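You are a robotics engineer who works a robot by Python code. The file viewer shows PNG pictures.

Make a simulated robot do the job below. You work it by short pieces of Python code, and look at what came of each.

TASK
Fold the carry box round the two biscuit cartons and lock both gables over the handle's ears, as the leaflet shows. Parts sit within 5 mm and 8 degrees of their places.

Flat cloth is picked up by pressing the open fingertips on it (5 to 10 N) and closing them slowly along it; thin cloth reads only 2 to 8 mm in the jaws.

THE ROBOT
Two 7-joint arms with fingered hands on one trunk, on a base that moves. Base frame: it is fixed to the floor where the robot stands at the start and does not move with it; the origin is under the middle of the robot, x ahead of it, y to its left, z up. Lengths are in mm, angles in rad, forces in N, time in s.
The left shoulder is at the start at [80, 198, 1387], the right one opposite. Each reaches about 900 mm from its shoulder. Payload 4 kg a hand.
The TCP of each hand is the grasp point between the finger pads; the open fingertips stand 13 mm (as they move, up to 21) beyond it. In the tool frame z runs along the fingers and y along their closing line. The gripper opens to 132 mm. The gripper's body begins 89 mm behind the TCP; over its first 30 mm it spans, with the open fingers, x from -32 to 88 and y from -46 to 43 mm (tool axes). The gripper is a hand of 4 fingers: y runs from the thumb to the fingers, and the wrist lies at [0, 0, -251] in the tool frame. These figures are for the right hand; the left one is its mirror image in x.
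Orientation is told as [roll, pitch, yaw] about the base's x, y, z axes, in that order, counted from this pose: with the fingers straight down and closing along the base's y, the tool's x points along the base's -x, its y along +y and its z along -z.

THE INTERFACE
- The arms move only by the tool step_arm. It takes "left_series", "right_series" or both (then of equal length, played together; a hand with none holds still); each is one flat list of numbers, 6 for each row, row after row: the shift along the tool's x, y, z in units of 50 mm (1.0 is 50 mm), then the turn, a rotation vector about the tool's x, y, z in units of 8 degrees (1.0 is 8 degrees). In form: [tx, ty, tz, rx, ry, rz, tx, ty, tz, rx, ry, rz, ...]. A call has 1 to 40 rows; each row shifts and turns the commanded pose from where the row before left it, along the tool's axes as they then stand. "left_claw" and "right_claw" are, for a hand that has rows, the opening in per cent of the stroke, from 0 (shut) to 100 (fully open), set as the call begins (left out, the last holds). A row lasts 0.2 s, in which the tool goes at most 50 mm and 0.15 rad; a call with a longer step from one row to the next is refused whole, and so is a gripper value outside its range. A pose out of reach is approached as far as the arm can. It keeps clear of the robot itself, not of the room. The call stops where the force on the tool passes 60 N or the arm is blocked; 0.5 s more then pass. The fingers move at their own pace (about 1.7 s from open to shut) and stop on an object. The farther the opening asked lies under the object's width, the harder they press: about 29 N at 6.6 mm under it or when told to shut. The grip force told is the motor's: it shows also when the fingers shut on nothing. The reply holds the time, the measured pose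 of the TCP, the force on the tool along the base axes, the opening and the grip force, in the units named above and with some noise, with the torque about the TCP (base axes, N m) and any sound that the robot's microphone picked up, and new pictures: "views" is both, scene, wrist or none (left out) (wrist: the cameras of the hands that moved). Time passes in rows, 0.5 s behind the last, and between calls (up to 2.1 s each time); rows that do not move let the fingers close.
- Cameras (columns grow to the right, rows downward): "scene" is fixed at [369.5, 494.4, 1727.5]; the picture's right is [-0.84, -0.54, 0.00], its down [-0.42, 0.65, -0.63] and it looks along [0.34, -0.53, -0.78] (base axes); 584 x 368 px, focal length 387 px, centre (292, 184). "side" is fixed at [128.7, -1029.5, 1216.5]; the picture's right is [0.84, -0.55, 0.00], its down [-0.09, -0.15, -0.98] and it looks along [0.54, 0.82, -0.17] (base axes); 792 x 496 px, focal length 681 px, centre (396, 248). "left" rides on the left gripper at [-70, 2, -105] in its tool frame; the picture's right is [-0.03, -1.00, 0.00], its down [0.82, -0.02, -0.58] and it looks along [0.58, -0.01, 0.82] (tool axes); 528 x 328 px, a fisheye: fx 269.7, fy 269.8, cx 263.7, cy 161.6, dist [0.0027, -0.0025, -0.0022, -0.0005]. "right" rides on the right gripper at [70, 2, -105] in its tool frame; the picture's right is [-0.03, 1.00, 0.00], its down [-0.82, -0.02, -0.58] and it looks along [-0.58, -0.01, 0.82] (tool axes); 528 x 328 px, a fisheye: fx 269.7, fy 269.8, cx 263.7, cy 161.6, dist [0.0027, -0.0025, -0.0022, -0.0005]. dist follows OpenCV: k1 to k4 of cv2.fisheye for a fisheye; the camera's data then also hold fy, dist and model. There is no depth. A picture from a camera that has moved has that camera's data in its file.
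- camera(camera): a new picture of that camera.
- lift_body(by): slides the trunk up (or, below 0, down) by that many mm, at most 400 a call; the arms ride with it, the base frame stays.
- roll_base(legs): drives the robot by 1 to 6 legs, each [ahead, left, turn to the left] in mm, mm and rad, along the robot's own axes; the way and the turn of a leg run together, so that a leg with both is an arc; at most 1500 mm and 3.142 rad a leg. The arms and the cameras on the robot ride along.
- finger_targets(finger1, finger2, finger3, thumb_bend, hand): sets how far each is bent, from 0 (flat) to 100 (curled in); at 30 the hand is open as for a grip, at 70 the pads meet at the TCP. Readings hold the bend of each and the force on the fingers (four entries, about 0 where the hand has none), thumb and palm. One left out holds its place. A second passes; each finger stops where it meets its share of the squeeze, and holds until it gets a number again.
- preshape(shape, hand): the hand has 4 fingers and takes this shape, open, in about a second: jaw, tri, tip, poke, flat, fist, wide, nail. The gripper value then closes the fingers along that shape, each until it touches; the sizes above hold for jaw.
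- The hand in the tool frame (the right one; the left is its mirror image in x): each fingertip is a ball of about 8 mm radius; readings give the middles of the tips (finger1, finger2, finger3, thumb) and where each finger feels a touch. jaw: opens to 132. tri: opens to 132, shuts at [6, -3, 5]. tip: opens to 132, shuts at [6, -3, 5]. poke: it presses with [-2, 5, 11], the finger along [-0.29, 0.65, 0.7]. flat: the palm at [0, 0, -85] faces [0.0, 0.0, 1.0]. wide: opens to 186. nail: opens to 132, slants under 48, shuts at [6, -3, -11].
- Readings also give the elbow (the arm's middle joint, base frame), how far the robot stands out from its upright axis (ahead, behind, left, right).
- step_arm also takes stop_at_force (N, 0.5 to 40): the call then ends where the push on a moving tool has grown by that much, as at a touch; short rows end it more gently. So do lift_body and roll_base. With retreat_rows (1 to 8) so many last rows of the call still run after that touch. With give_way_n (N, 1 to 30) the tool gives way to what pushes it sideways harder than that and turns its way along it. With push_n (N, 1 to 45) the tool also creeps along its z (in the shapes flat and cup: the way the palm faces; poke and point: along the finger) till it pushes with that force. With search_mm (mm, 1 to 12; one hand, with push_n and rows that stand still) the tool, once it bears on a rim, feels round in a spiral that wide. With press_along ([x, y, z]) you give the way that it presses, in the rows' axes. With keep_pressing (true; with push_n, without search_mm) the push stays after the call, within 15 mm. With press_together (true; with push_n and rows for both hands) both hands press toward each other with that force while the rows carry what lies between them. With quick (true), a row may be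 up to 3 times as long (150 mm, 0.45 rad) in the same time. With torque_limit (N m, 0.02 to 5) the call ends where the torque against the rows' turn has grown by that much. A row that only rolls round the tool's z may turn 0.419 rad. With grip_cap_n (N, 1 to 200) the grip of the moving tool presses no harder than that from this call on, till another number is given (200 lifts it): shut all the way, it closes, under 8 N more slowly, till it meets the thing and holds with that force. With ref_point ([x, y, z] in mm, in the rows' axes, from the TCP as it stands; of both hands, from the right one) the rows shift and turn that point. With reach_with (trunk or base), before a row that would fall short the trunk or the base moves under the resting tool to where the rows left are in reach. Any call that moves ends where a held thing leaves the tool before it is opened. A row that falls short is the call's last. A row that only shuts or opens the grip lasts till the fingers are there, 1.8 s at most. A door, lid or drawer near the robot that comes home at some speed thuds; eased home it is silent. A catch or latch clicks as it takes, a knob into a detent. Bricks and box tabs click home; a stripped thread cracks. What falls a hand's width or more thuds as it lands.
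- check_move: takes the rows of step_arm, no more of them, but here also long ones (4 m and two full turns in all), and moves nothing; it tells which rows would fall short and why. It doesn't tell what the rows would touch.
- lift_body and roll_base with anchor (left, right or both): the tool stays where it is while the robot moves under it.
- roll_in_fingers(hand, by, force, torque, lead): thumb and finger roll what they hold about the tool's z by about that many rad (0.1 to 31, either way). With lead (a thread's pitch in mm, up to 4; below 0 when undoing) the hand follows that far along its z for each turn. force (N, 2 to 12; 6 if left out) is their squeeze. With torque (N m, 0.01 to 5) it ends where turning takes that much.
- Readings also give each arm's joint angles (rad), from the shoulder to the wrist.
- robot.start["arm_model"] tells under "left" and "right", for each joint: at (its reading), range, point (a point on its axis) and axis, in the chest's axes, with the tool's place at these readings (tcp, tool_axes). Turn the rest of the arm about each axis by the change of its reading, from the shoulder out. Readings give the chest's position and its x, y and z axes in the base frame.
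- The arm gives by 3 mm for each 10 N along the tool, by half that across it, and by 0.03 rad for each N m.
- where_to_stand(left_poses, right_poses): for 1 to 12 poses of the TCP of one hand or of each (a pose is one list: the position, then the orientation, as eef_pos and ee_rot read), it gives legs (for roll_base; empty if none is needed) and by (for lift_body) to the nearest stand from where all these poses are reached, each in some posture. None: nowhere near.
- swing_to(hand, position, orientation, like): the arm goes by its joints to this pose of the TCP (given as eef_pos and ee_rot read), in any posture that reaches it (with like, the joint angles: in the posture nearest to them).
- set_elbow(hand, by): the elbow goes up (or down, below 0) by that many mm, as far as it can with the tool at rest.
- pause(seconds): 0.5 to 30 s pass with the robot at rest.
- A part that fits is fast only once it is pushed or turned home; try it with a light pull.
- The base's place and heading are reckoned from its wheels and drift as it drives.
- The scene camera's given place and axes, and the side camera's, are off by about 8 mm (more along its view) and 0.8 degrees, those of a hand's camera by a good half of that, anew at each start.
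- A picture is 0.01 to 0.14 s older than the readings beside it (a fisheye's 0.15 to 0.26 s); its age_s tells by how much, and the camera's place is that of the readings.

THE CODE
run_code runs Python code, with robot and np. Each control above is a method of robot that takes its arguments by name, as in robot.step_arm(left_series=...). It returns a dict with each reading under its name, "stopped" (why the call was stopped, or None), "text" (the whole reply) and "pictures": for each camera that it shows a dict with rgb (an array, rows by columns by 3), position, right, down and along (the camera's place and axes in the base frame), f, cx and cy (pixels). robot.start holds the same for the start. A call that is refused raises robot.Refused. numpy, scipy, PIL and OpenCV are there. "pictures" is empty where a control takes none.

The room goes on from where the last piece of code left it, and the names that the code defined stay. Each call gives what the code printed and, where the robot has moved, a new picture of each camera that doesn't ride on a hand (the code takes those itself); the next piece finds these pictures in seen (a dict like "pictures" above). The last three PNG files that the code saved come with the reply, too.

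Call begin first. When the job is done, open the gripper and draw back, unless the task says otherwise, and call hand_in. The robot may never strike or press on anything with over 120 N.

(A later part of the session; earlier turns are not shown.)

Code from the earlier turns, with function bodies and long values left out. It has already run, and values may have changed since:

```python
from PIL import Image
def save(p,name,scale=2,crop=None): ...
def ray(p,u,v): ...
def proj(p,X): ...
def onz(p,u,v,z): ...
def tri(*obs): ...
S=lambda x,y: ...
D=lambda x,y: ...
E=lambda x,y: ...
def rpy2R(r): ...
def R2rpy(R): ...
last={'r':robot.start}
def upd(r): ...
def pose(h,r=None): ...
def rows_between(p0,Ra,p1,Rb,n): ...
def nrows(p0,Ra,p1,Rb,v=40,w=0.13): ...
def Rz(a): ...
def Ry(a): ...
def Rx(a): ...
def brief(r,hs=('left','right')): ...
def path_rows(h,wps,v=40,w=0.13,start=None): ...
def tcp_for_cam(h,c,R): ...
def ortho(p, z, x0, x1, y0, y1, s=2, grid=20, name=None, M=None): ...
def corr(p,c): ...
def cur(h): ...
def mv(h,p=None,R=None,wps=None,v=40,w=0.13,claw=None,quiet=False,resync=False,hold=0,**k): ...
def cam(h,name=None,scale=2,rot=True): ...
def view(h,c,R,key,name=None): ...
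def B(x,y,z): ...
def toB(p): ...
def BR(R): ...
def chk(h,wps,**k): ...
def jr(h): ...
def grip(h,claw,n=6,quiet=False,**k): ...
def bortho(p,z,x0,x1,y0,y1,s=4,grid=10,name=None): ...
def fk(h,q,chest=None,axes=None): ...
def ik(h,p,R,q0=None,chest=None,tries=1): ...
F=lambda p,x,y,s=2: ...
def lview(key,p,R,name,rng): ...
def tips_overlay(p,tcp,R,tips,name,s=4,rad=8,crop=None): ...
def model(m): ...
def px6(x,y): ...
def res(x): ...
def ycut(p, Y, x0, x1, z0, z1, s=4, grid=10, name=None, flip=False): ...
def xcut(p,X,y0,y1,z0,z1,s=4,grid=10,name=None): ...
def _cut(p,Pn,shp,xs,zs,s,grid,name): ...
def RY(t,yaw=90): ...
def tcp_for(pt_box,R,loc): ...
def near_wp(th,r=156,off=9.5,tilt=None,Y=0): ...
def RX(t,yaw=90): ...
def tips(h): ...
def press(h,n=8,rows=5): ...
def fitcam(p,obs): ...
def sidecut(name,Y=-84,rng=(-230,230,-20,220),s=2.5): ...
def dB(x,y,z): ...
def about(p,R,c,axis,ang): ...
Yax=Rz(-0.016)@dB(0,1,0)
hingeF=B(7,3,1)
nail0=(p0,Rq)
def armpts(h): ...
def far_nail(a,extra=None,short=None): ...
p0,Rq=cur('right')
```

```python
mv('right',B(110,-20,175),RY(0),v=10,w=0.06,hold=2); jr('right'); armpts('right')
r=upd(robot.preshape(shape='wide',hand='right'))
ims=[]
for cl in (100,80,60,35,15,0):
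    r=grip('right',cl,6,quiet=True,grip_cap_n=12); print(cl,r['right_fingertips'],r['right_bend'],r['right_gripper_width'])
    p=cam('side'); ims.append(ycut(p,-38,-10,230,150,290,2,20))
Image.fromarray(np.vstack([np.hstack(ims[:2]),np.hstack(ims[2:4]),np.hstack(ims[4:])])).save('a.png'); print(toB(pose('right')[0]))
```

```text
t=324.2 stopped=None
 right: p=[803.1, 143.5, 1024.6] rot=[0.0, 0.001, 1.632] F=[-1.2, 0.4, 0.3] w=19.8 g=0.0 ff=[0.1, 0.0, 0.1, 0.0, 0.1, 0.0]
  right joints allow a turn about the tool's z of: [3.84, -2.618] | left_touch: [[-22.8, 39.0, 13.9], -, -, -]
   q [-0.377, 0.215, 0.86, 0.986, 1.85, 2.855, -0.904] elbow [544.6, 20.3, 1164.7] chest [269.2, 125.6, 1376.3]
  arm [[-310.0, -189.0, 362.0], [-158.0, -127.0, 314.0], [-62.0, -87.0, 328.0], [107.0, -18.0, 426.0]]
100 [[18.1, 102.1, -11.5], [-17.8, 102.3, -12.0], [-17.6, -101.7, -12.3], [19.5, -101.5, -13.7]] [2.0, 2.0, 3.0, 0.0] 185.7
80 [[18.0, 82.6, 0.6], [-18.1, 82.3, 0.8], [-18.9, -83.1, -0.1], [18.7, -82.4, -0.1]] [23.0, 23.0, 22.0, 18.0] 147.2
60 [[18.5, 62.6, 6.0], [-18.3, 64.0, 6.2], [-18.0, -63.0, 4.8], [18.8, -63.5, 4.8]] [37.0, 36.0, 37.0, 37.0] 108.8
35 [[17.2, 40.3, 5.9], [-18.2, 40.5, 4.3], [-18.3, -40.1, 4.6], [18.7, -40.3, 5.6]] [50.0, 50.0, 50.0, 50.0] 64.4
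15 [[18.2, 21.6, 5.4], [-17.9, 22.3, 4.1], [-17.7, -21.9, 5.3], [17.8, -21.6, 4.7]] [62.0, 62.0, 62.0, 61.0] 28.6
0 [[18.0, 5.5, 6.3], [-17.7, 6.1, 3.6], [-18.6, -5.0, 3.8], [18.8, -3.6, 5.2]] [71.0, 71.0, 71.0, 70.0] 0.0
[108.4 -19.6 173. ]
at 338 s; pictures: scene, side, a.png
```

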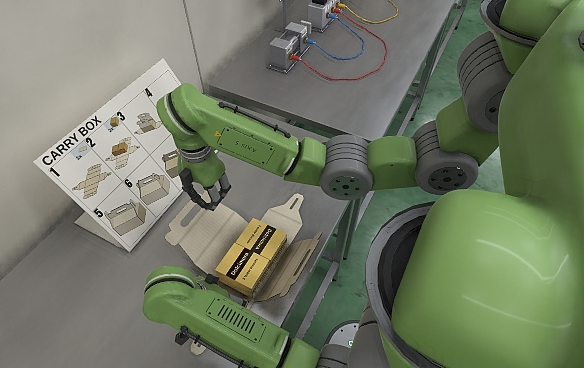

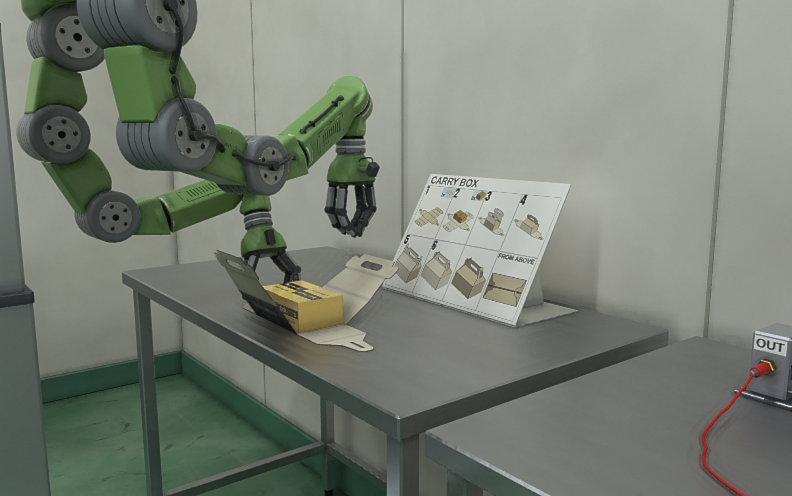

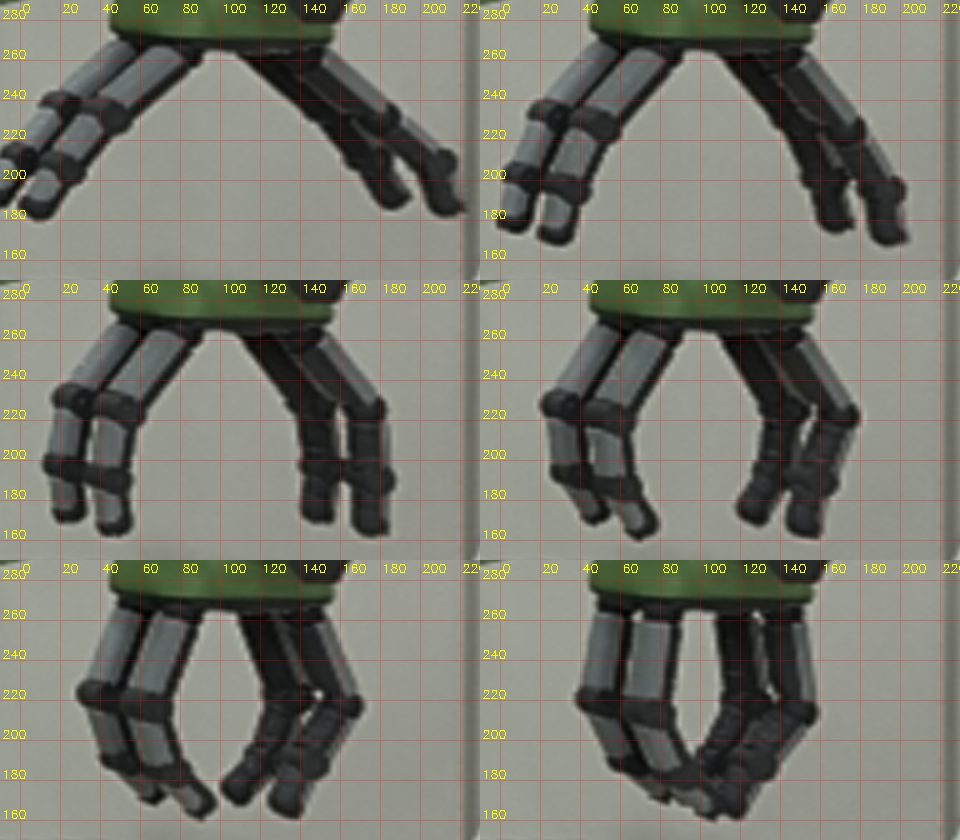

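```python
p0,Rq=pose('left'); c=p0+Rq@np.array([-23,0,14.])
mv('left',*about(p0,Rq,c,dB(0,1,0),np.radians(0.6)),v=2,hold=1,resync=True,quiet=True); press('left',9,6)
grip('right',35,5,quiet=True)
ft=(0,-40,5)
def far_wp(th,r=152,off=10,tilt=0,Y=-58,loc=ft):
    t=np.radians(th); X=52+r*np.cos(t)+off*np.sin(t); Z=1+r*np.sin(t)-off*np.cos(t)
    R=RY(tilt); return tcp_for((X,Y,Z),R,loc),R
wps=[(tcp_for((208,-58,140),RY(0),ft),RY(0)),(tcp_for((208,-58,95),RY(0),ft),RY(0)),(tcp_for((195,-58,80),RY(0),ft),RY(0))]
chk('right',wps)
mv('right',wps=wps,v=7,hold=2,stop_at_force=3); tips('right'); armpts('right')
sidecut('b.png'); cam('right','c.png');
```

```text
t=340.4 stopped=None
 left: p=[686.9, 277.2, 874.6] rot=[0.009, 0.382, 1.639] F=[-1.0, 0.7, 9.1] w=58.9 g=0.0 ff=[5.8, 0.0, 0.0, 0.0, 3.0, 0.0]
  left joints allow a turn about the tool's z of: [2.269, -3.84] | left_touch: [[-22.8, 38.9, 13.5], -, -, [-22.6, -41.2, 13.5]]
every row is in reach
right fingertips at the last pose, as now bent (base frame): [[811.0, 88.0, 929.0], [809.0, 124.0, 928.0], [890.0, 129.0, 929.0], [892.0, 93.0, 929.0]]
t=348.5 stopped=None
 right: p=[851.2, 107.4, 934.6] rot=[-0.002, 0.001, 1.632] F=[0.8, -0.3, 0.3] w=65.3 g=0.0 ff=[0.0, 0.0, 0.0, 0.0, 0.0, 0.0]
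  right joints allow a turn about the tool's z of: [3.665, -2.618] | left_touch: [[-23.6, 37.3, 13.7], -, -, [-23.1, -42.4, 13.0]]
  tips [[114.5, -76.8, 79.8], [115.0, -41.3, 78.7], [196.9, -41.7, 80.0], [196.3, -76.9, 79.3]]
  arm [[-284.0, -188.0, 373.0], [-139.0, -145.0, 291.0], [-39.0, -116.0, 282.0], [153.0, -59.0, 336.0]]
at 349 s; pictures: scene, side, b.png, c.png
```

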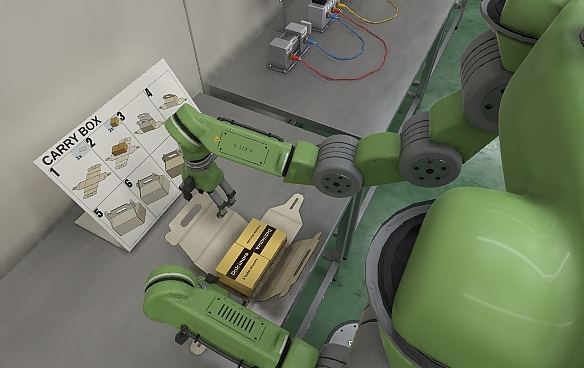

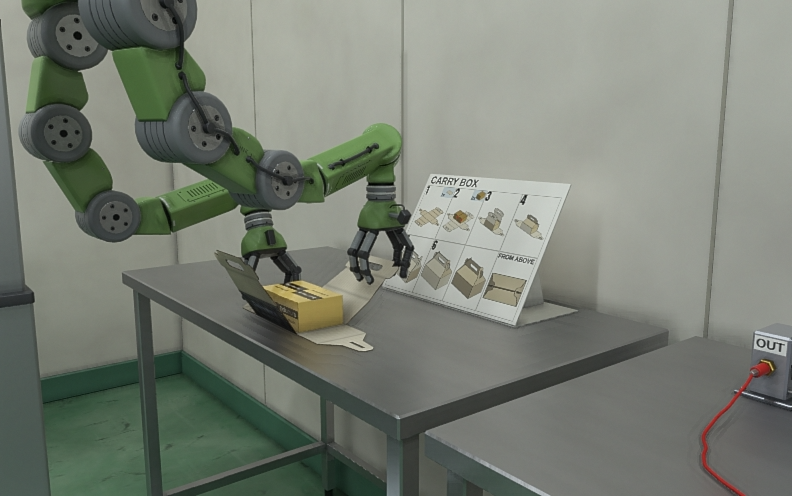

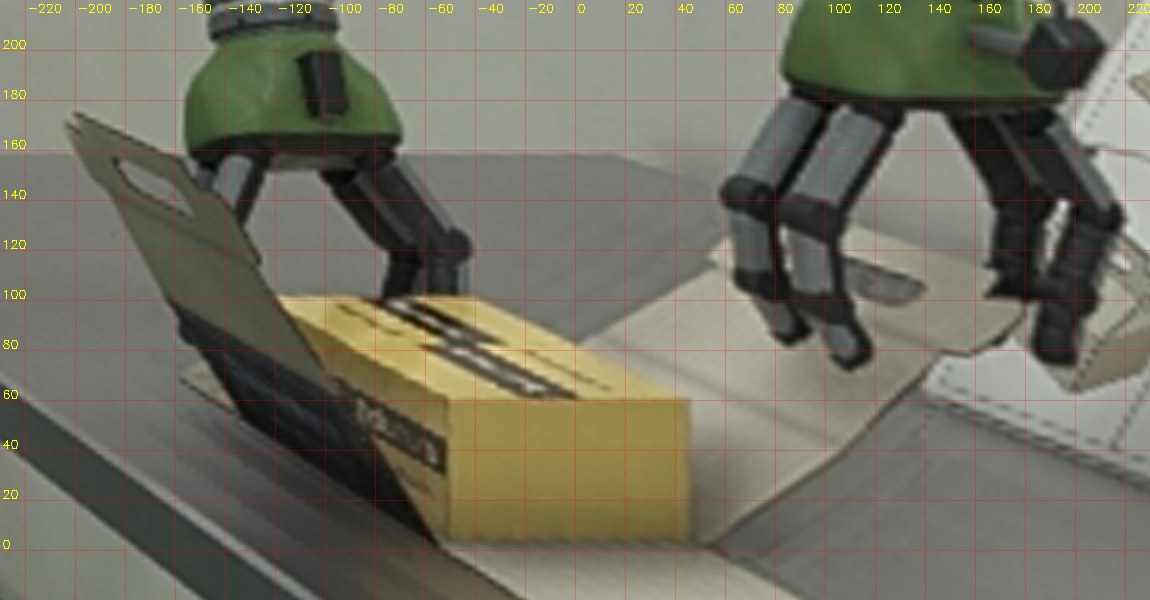

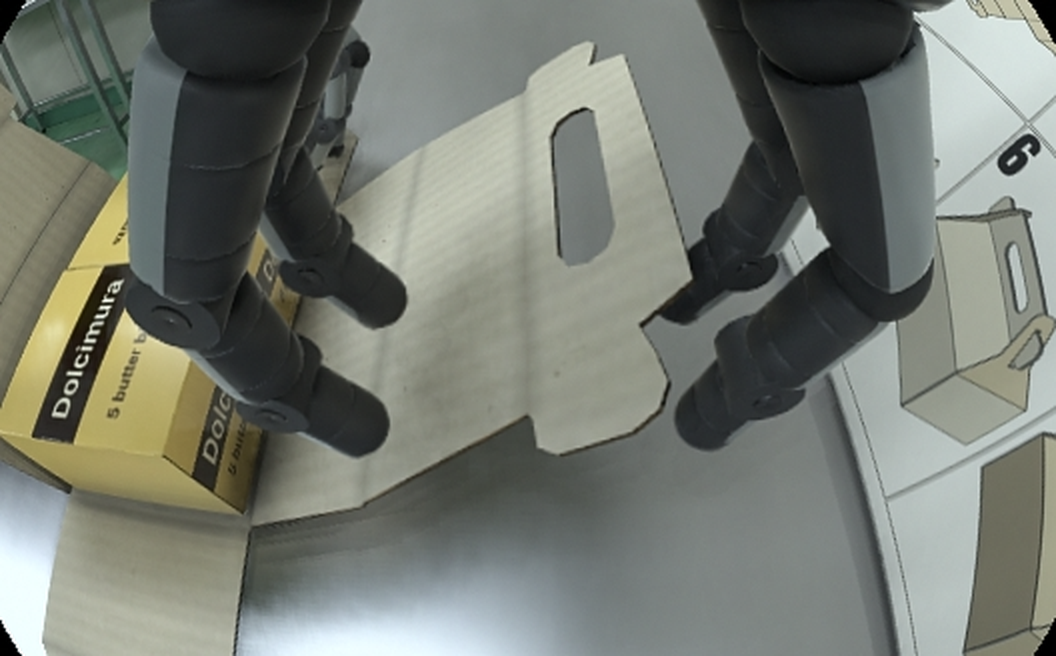

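```python
fw=(0,-102,-12)
for dz in (0,50):
  for tl in (0,-5,-10):
    q,e=ik('right',tcp_for((38,-58,152),RY(tl),fw),RY(tl),chest=np.array(last['r']['chest position'])+[0,0,dz]); print(dz,tl,np.round(q,2).tolist(),round(e,1))
chk('right',[far_wp(a) for a in (40,60,80,95)])
mv('right',wps=[far_wp(a) for a in range(35,76,5)],v=7,hold=2); tips('right'); jr('right'); armpts('right')
sidecut('b.png'); cam('right','c.png');
```

```text
0 0 [-0.47, -0.68, 1.33, 1.38, 1.93, 2.77, -0.72] 0.0
0 -5 [-0.44, -0.71, 1.54, 1.14, 1.94, 2.8, -0.77] 0.0
0 -10 [-0.42, -0.69, 1.66, 0.95, 1.93, 2.86, -0.83] 3.8
50 0 [-0.47, -0.51, 0.96, 1.56, 2.02, 2.67, -0.64] 0.0
50 -5 [-0.44, -0.56, 1.17, 1.34, 2.0, 2.74, -0.72] 0.0
50 -10 [-0.42, -0.58, 1.37, 1.09, 1.99, 2.79, -0.77] 0.0
every row is in reach
right fingertips at the last pose, as now bent (base frame): [[664.0, 79.0, 1003.0], [663.0, 115.0, 1002.0], [744.0, 120.0, 1003.0], [746.0, 84.0, 1003.0]]
t=352.9 stopped=None
 right: p=[756.0, 102.6, 998.6] rot=[-0.002, 0.001, 1.632] F=[0.7, -0.2, -0.4] w=64.4 g=0.0 ff=[0.1, 0.0, 0.0, 0.1, 0.4, 0.0]
  right joints allow a turn about the tool's z of: [3.84, -2.443] | left_touch: [[-22.5, 38.6, 14.4], -, -, [-22.8, -40.5, 13.9]] | right_touch: [-, -, -, [18.5, -33.8, 0.2]]
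  tips [[19.2, -75.9, 143.8], [19.7, -40.4, 142.7], [101.6, -40.8, 144.0], [100.4, -76.6, 143.6]]
   q [-0.337, -0.143, 1.121, 1.021, 2.033, 2.653, -0.763] elbow [484.6, -13.4, 1157.5] chest [269.8, 124.6, 1387.9]
  arm [[-365.0, -212.0, 372.0], [-215.0, -157.0, 308.0], [-118.0, -122.0, 316.0], [60.0, -57.0, 402.0]]
at 353 s; pictures: scene, side, b.png, c.png
```

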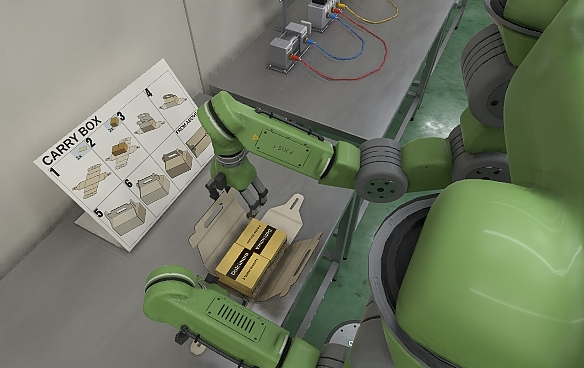

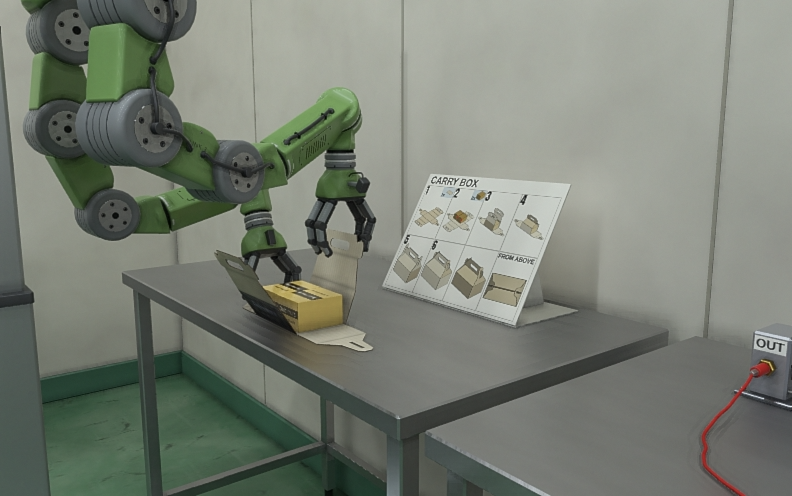

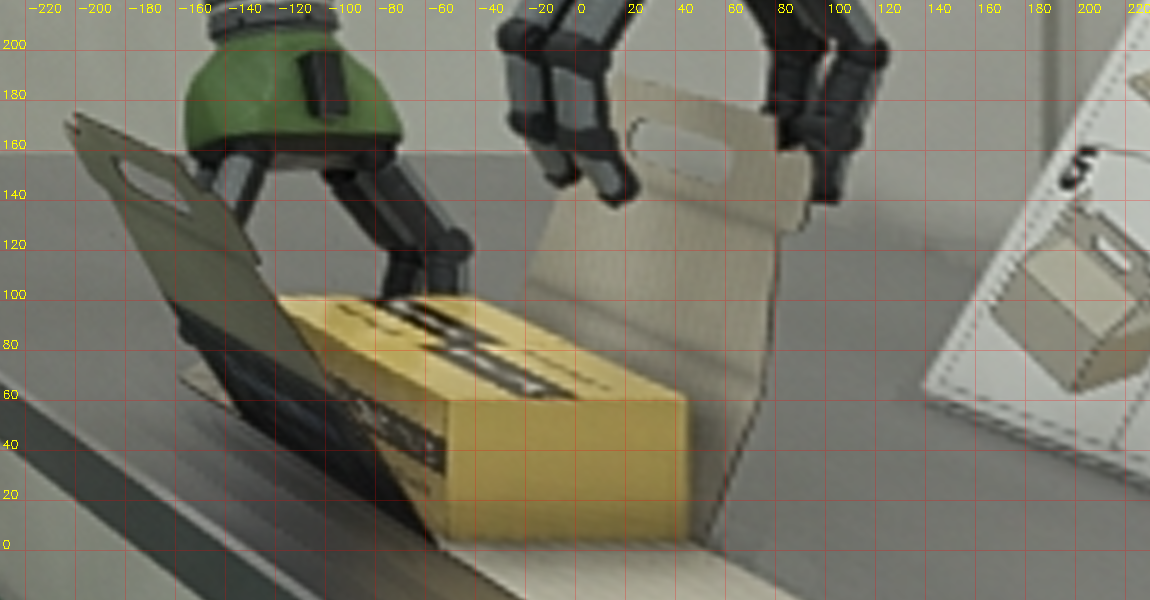

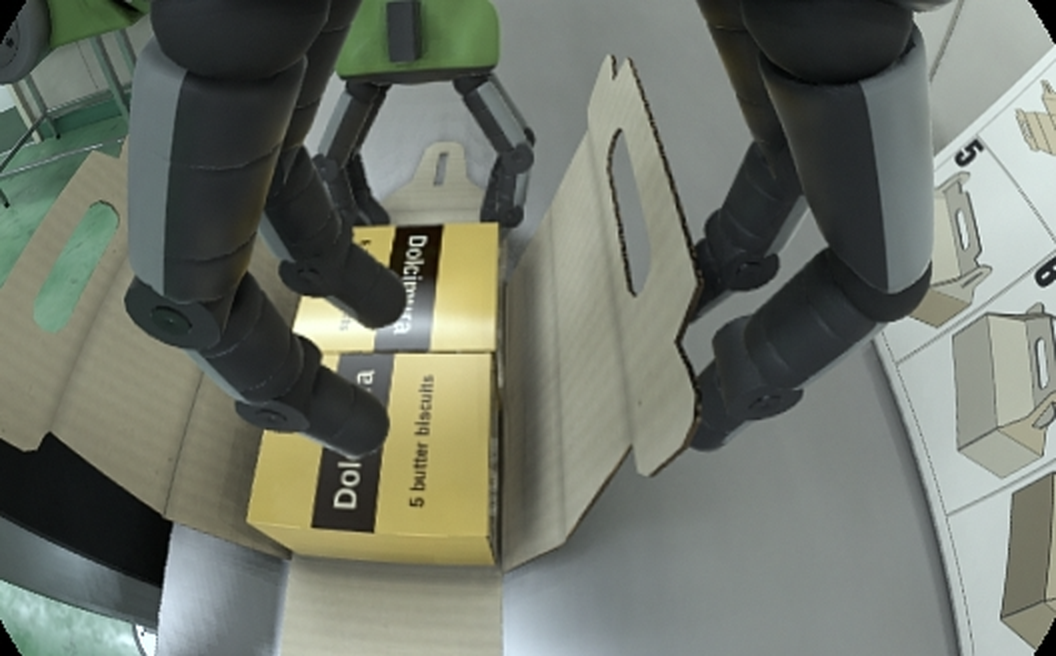

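```python
WT={0:(8,5),15:(22,5),35:(40,5),60:(63,5.5),80:(82.5,0.3),100:(102,-12)}
def wtip(cl):
    k=sorted(WT); return np.interp(cl,k,[WT[a][0] for a in k]),np.interp(cl,k,[WT[a][1] for a in k])
def farpose(X,Z,cl,tilt,Y=-58):
    y,z=wtip(cl); return tcp_for((X,Y,Z),RY(tilt),(0,-y,z)),RY(tilt)
mv('right',wps=[far_wp(80),far_wp(85),farpose(55,150,35,-2)],v=7,hold=1,quiet=True)
grip('right',60,3,quiet=True); mv('right',*farpose(52,150,60,-5),v=6,quiet=True)
grip('right',80,3,quiet=True); mv('right',*farpose(50,150,80,-6),v=6,hold=1); tips('right'); jr('right')
sidecut('b.png'); cam('right','c.png');
```

```text
t=360.8 stopped=None
 right: p=[662.4, 96.0, 1008.2] rot=[0.104, -0.001, 1.631] F=[0.1, -0.2, 0.2] w=149.1 g=0.0 ff=[0.0, 0.0, 0.5, 0.1, 0.1, 0.0]
  right joints allow a turn about the tool's z of: [3.84, -2.269] | left_touch: [[-22.7, 38.6, 14.4], -, -, [-23.2, -42.2, 13.6]] | right_touch: [-, -, [-17.9, -68.4, -23.3], -]
  tips [[-115.5, -77.8, 165.5], [-115.9, -41.0, 167.2], [48.9, -41.6, 149.2], [47.9, -78.1, 149.3]]
   q [-0.396, -0.564, 1.529, 0.974, 1.983, 2.763, -0.778] elbow [421.4, -35.2, 1183.6] chest [269.4, 123.3, 1391.1]
at 361 s; pictures: scene, side, b.png, c.png
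```

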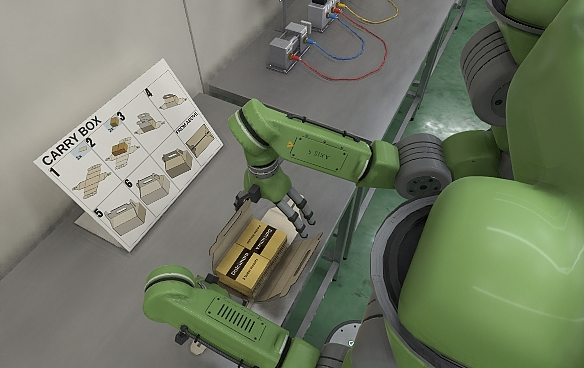

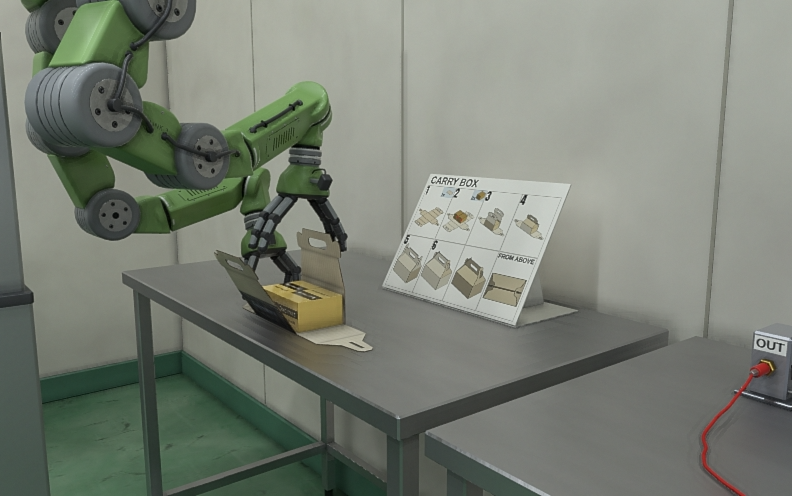

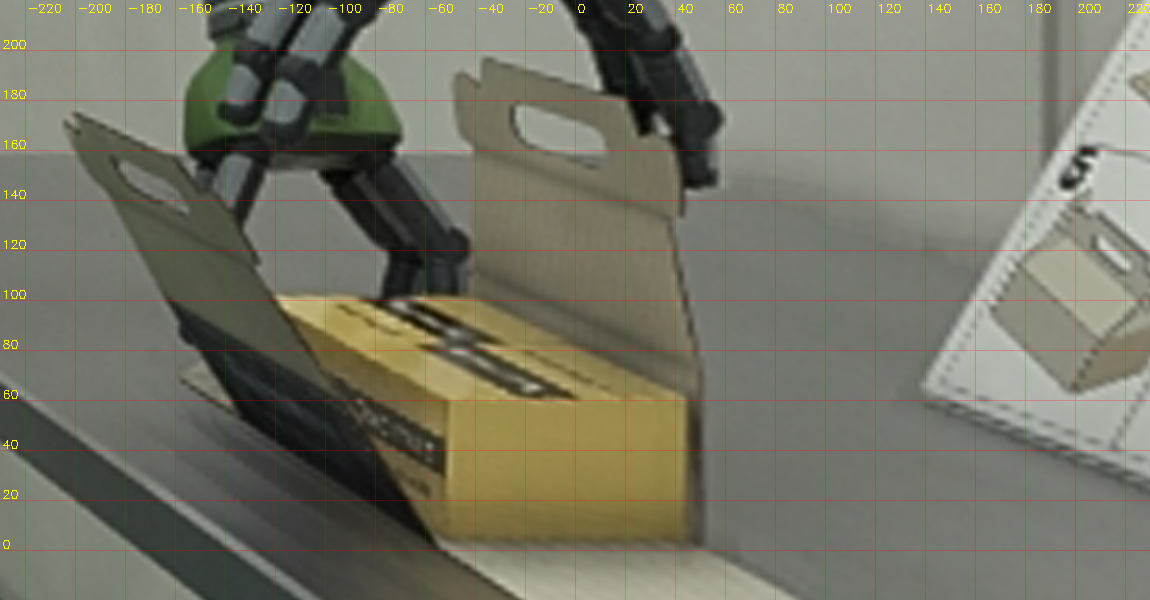

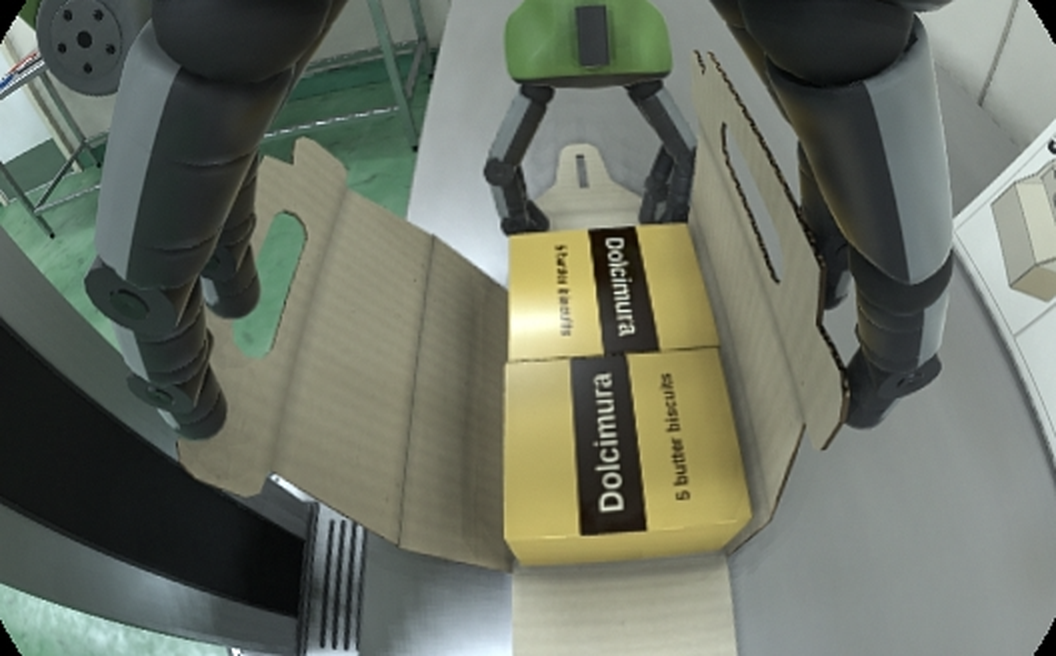

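```python
grip('right',100,3,quiet=True); mv('right',*farpose(42,152,100,-6),v=5,hold=1); tips('right'); jr('right')
sidecut('b.png'); cam('right','c.png');
```

```text
t=363.8 stopped=None
 right: p=[634.5, 96.3, 1000.7] rot=[0.104, -0.001, 1.631] F=[0.6, -0.5, 1.7] w=185.7 g=0.0 ff=[0.1, 0.0, 0.7, 0.0, 0.0, 0.0]
  right joints allow a turn about the tool's z of: [3.84, -2.269] | left_touch: [[-22.9, 38.5, 14.7], -, -, [-22.8, -41.7, 14.8]] | right_touch: [-, -, [-17.5, -80.8, -30.3], -]
  tips [[-161.7, -75.4, 173.9], [-162.4, -39.0, 173.4], [41.5, -39.8, 153.0], [40.9, -77.0, 153.6]]
   q [-0.431, -0.682, 1.517, 1.105, 1.993, 2.756, -0.737] elbow [396.7, -46.3, 1173.8] chest [268.9, 124.0, 1391.3]
at 364 s; pictures: scene, side, b.png, c.png
```

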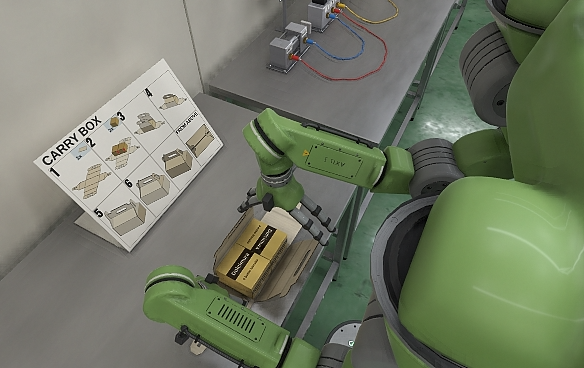

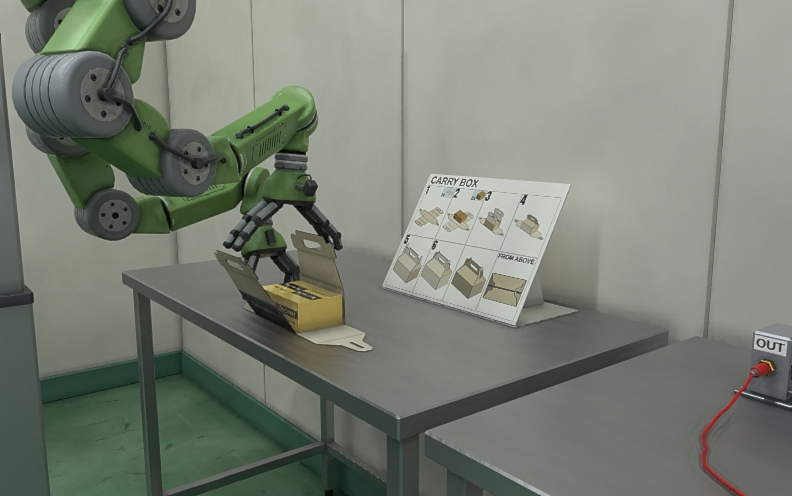

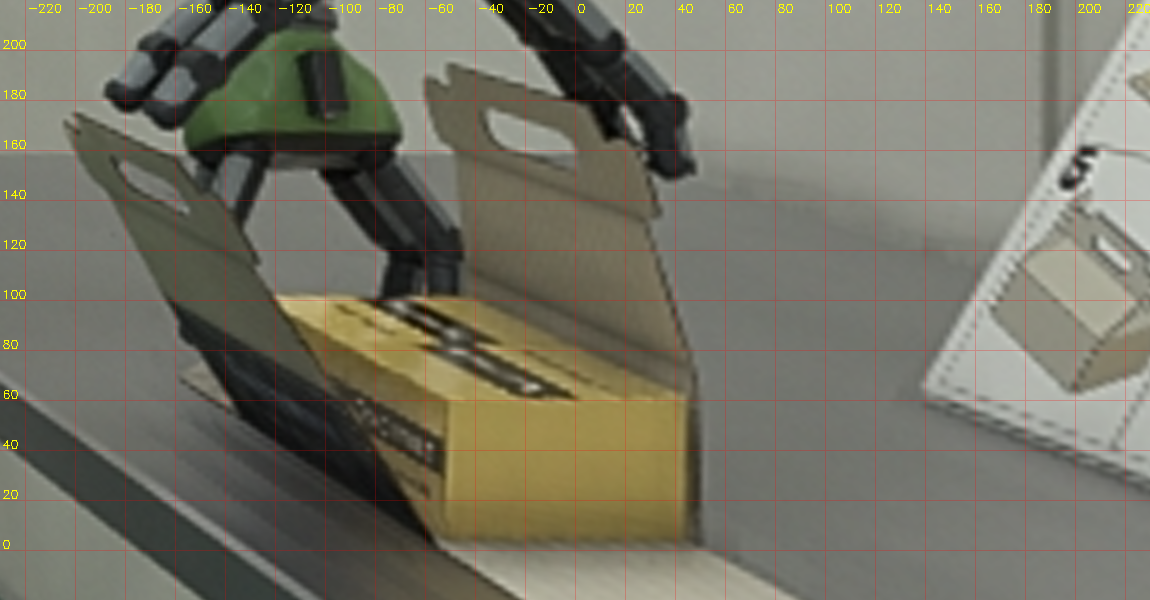

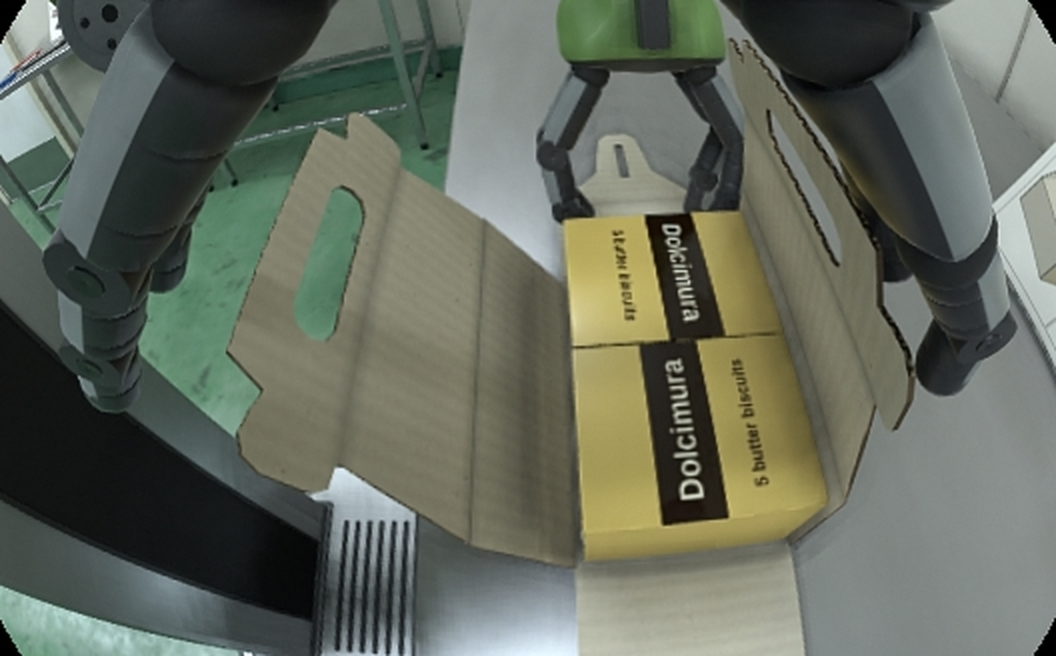

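```python
def gather(far,near,cl,Y=-58,v=4):
    far=np.array(far,float);near=np.array(near,float); tl=np.degrees(np.arctan2(far[1]-near[1],far[0]-near[0])); mid=(far+near)/2
    R=RY(tl); y,z=wtip(cl)
    mv('right',tcp_for((mid[0],Y,mid[1]),R,(0,0,z)),R,v=v,w=0.04,quiet=True)
    grip('right',cl,1,quiet=True)
mv('right',*farpose(45,152,100,5),v=4,w=0.04,hold=1); tips('right')
gather((50,150),(-133,130),90); gather((52,148),(-112,137),80); brief(last['r'],('right',)); tips('right')
sidecut('a.png')
gather((52,146),(-93,141),70); gather((52,144),(-74,143),60); gather((53,141),(-53,141),50); brief(last['r']); tips('right')
sidecut('b.png'); cam('right','c.png');
```

```text
t=365.6 stopped=None
 right: p=[639.4, 95.2, 982.0] rot=[-0.083, -0.004, 1.63] F=[-1.1, -0.8, 4.9] w=185.4 g=0.0 ff=[0.1, 4.2, 0.9, 0.0, 0.0, 0.0]
  right joints allow a turn about the tool's z of: [3.665, -2.618] | left_touch: [[-22.8, 38.2, 13.6], -, -, [-22.3, -42.9, 13.8]] | right_touch: [-, [-18.0, 88.0, -24.3], [-17.7, -79.0, -32.9], -]
  tips [[-159.4, -76.7, 136.1], [-159.1, -41.1, 136.5], [44.1, -41.4, 153.5], [43.4, -78.6, 153.8]]
t=371.4 stopped=None
 right: p=[664.6, 96.0, 992.1] rot=[-0.072, 0.002, 1.633] F=[0.3, 0.7, 0.5] w=145.4 g=0.0 ff=[0.0, 0.1, 0.2, 0.1, 0.0, 0.1]
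  right joints allow a turn about the tool's z of: [3.84, -2.618] | left_touch: [[-23.4, 37.9, 13.8], -, -, [-23.3, -41.7, 14.2]]
  tips [[-113.0, -77.1, 135.4], [-115.0, -41.6, 135.1], [52.6, -41.3, 148.7], [51.0, -78.7, 147.5]]
t=378.7 stopped=None
 left: p=[687.1, 276.5, 874.1] rot=[0.011, 0.381, 1.633] F=[-1.0, 0.6, 8.3] w=59.6 g=0.0 ff=[7.1, 0.1, 0.1, 0.0, 2.1, 0.0]
 right: p=[696.3, 98.9, 994.7] rot=[0.001, 0.003, 1.631] F=[-0.2, -0.2, -0.3] w=99.3 g=0.0 ff=[0.5, 0.2, 0.3, 0.1, 0.1, 0.1]
  right joints allow a turn about the tool's z of: [3.84, -2.443] | left_touch: [[-23.3, 39.3, 15.2], -, -, [-24.5, -41.7, 14.4]] | right_touch: [[17.8, 49.2, 6.4], -, [-17.7, -48.6, 6.1], -]
  tips [[-55.7, -76.5, 140.0], [-55.3, -40.6, 139.1], [57.5, -41.0, 139.1], [58.3, -76.8, 139.6]]
at 379 s; pictures: scene, side, a.png, b.png, c.png
```

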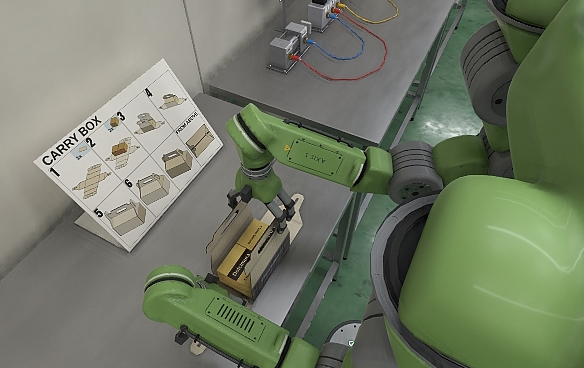

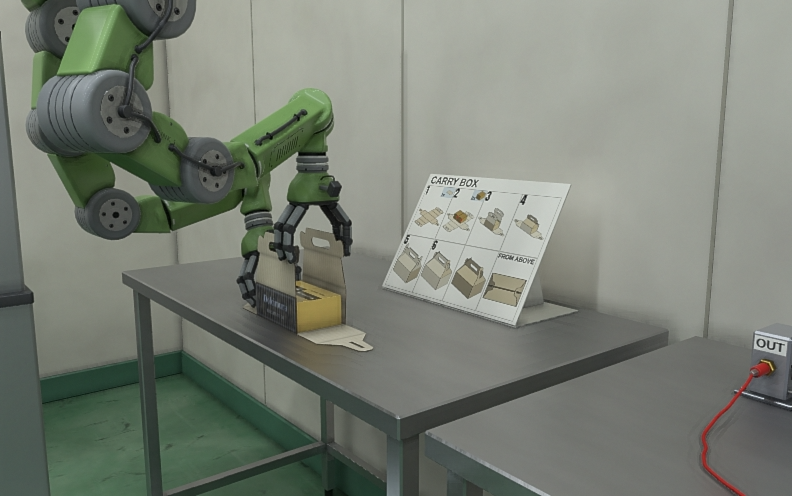

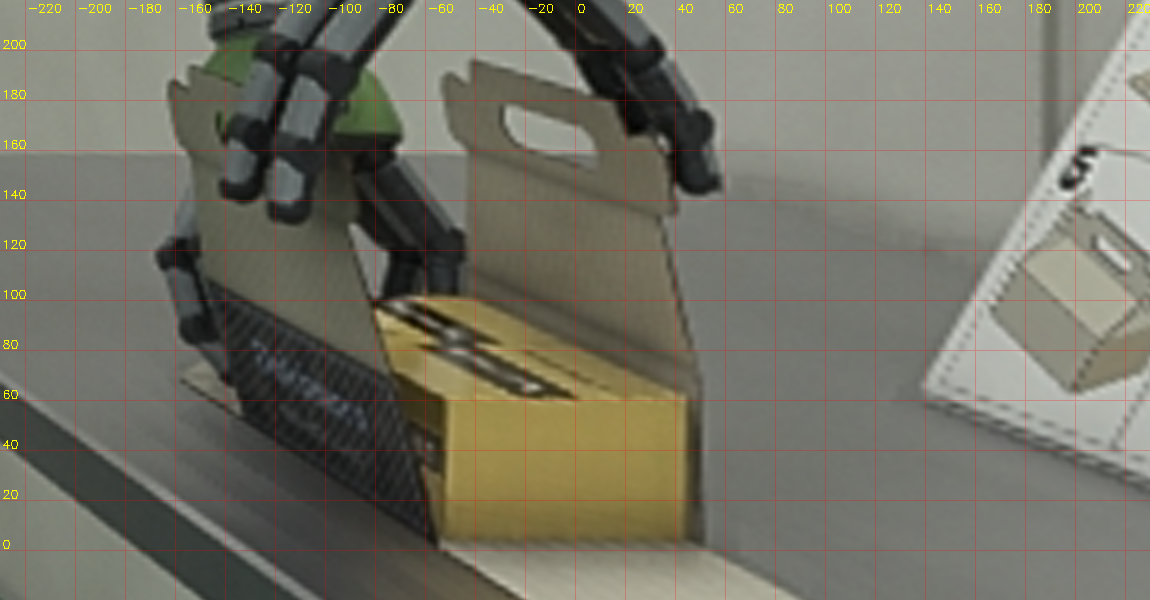

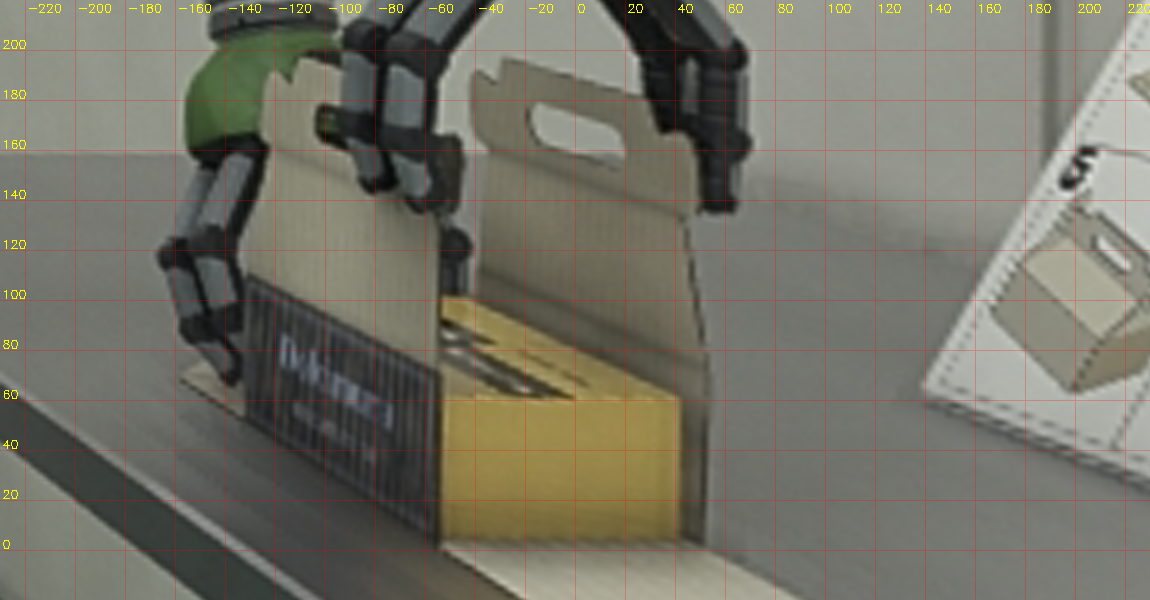

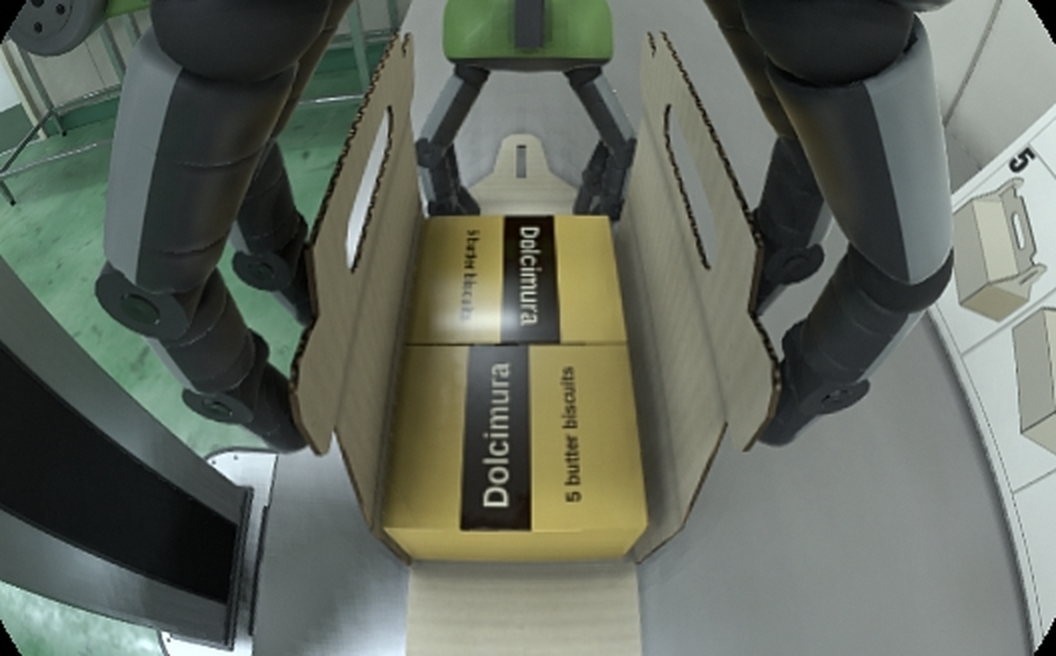

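```python
gather((46,139),(-46,139),41); gather((37,138),(-37,138),32); brief(last['r']); tips('right')
sidecut('b.png'); p=cam('right','c.png'); bortho(p,2,-80,80,-130,-50,6,10,'a.png');
```

```text
t=381.6 stopped=None
 left: p=[686.9, 276.3, 873.8] rot=[0.008, 0.383, 1.637] F=[-0.2, 1.0, 9.3] w=59.8 g=0.1 ff=[6.9, 0.1, 0.0, 0.0, 1.4, 0.0]
 right: p=[694.7, 98.1, 991.8] rot=[0.001, 0.003, 1.633] F=[-0.4, 0.0, 0.5] w=61.9 g=12.1 ff=[0.7, 0.7, 0.3, 0.0, 0.7, 0.0]
  right joints allow a turn about the tool's z of: [3.84, -2.443] | left_touch: [[-22.5, 38.4, 14.5], -, -, [-24.1, -41.4, 12.9]] | right_touch: [[17.6, 32.8, 7.9], [-17.7, 32.0, 6.7], [-17.8, -31.7, 7.1], [17.8, -30.7, 6.7]]
  tips [[-39.2, -76.2, 137.1], [-40.1, -40.9, 136.8], [37.4, -40.5, 136.7], [36.7, -77.1, 136.7]]
at 382 s; pictures: scene, side, b.png, c.png, a.png
```

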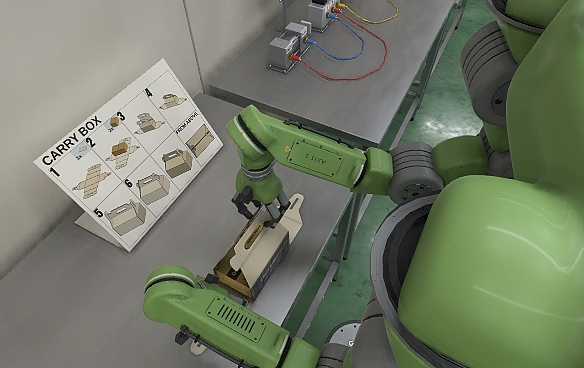

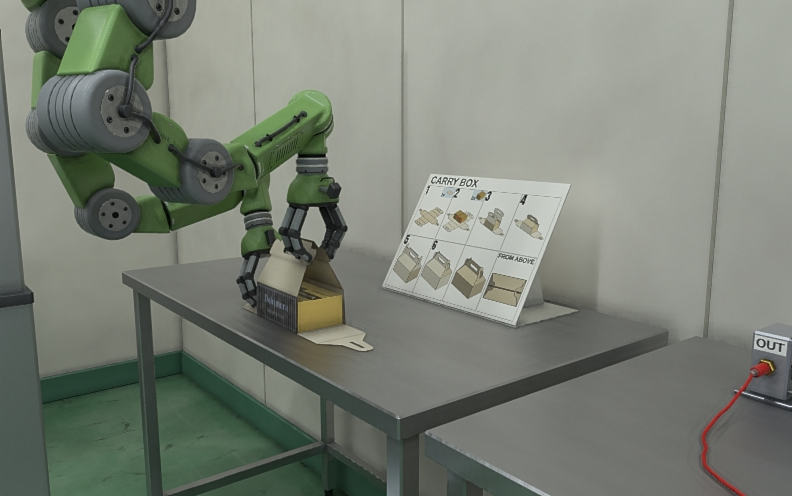

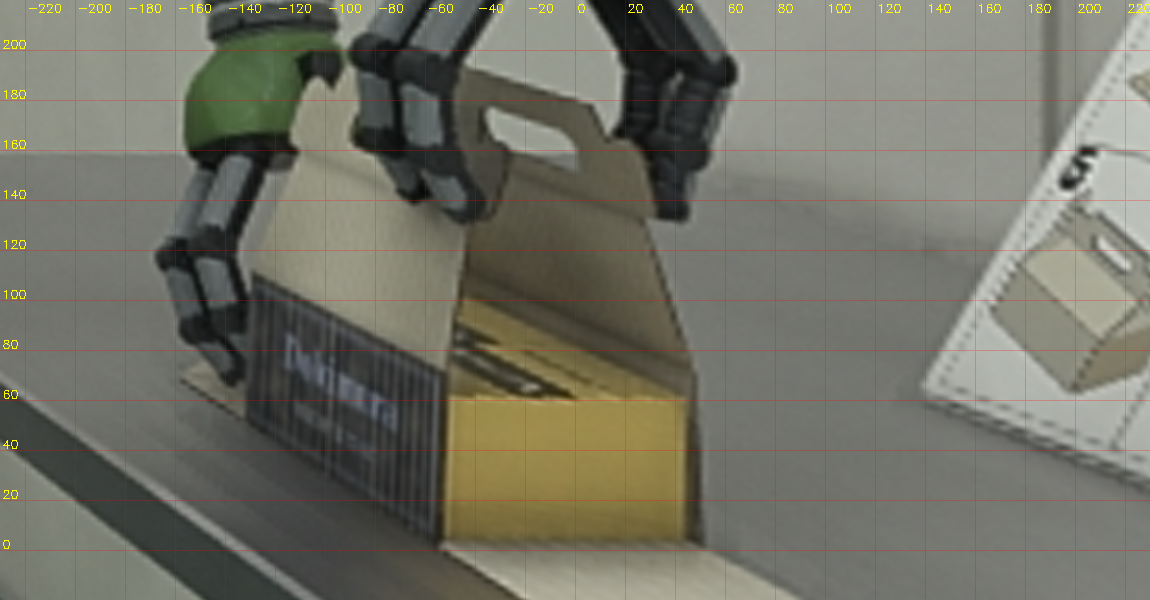

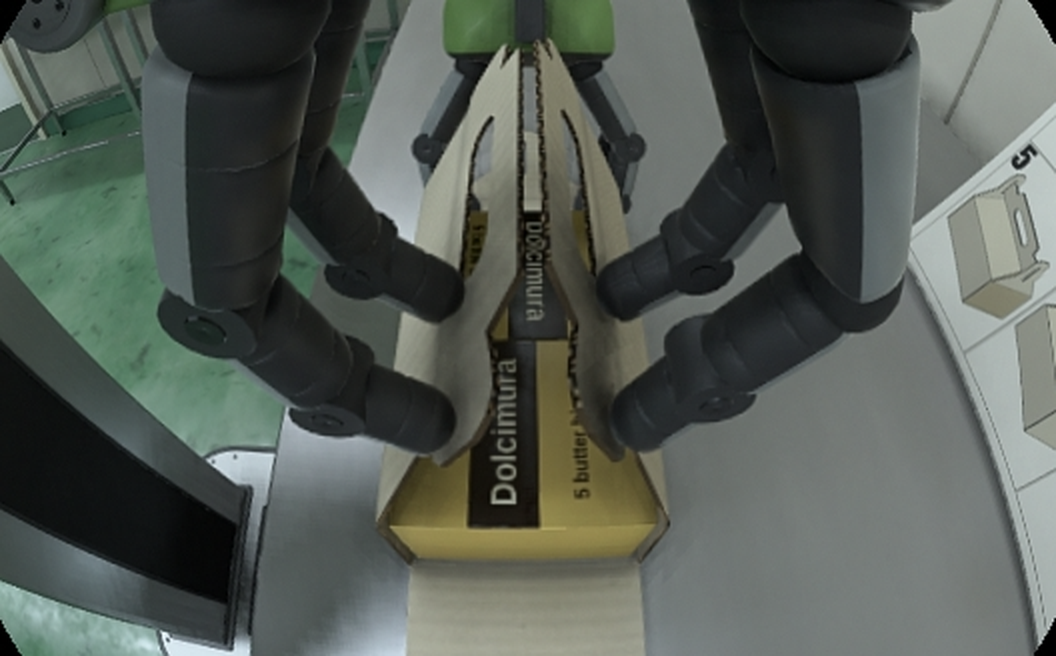

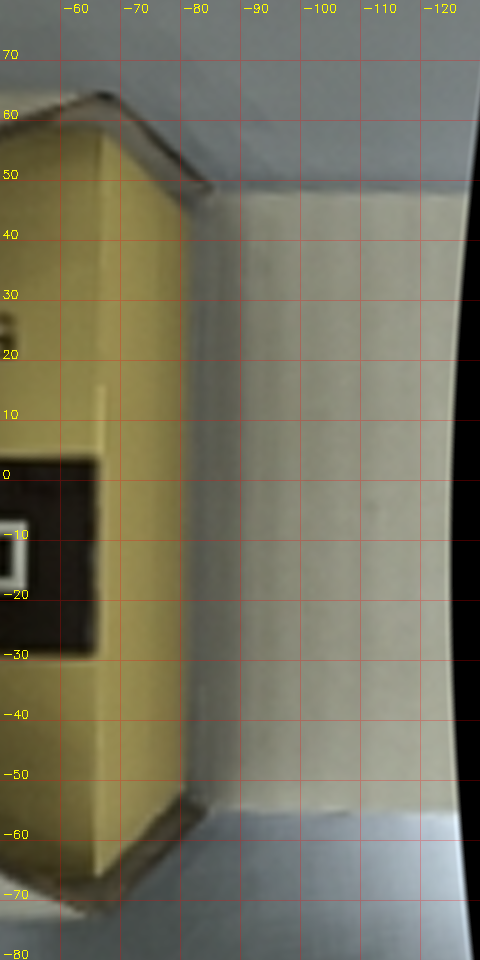

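```python
def pinch_step(cl,z,X=-1.5,Y=-58,n=2):
    mv('right',tcp_for((X,Y,z),RY(0),(0,0,5)),RY(0),v=3,w=0.04,quiet=True); grip('right',cl,n,quiet=True)
pinch_step(26,136); pinch_step(20,133); brief(last['r'],('right',)); tips('right')
sidecut('b.png'); p=cam('right','c.png')
```

```text
t=386.3 stopped=None
 right: p=[693.9, 98.3, 987.7] rot=[-0.001, 0.003, 1.631] F=[0.6, -0.4, 0.3] w=32.4 g=4.3 ff=[1.7, 1.8, 2.3, 0.1, 1.8, 0.1]
  right joints allow a turn about the tool's z of: [3.84, -2.443] | left_touch: [[-22.8, 38.5, 14.0], -, -, [-22.9, -41.3, 13.7]] | right_touch: [[18.0, 15.9, 5.9], [-17.5, 15.9, 7.0], [-17.9, -14.7, 6.6], [17.8, -15.2, 5.4]]
  tips [[-24.7, -76.5, 133.8], [-23.8, -41.0, 133.4], [19.1, -41.0, 133.8], [18.9, -78.0, 133.9]]
at 386 s; pictures: scene, side, b.png, c.png
```

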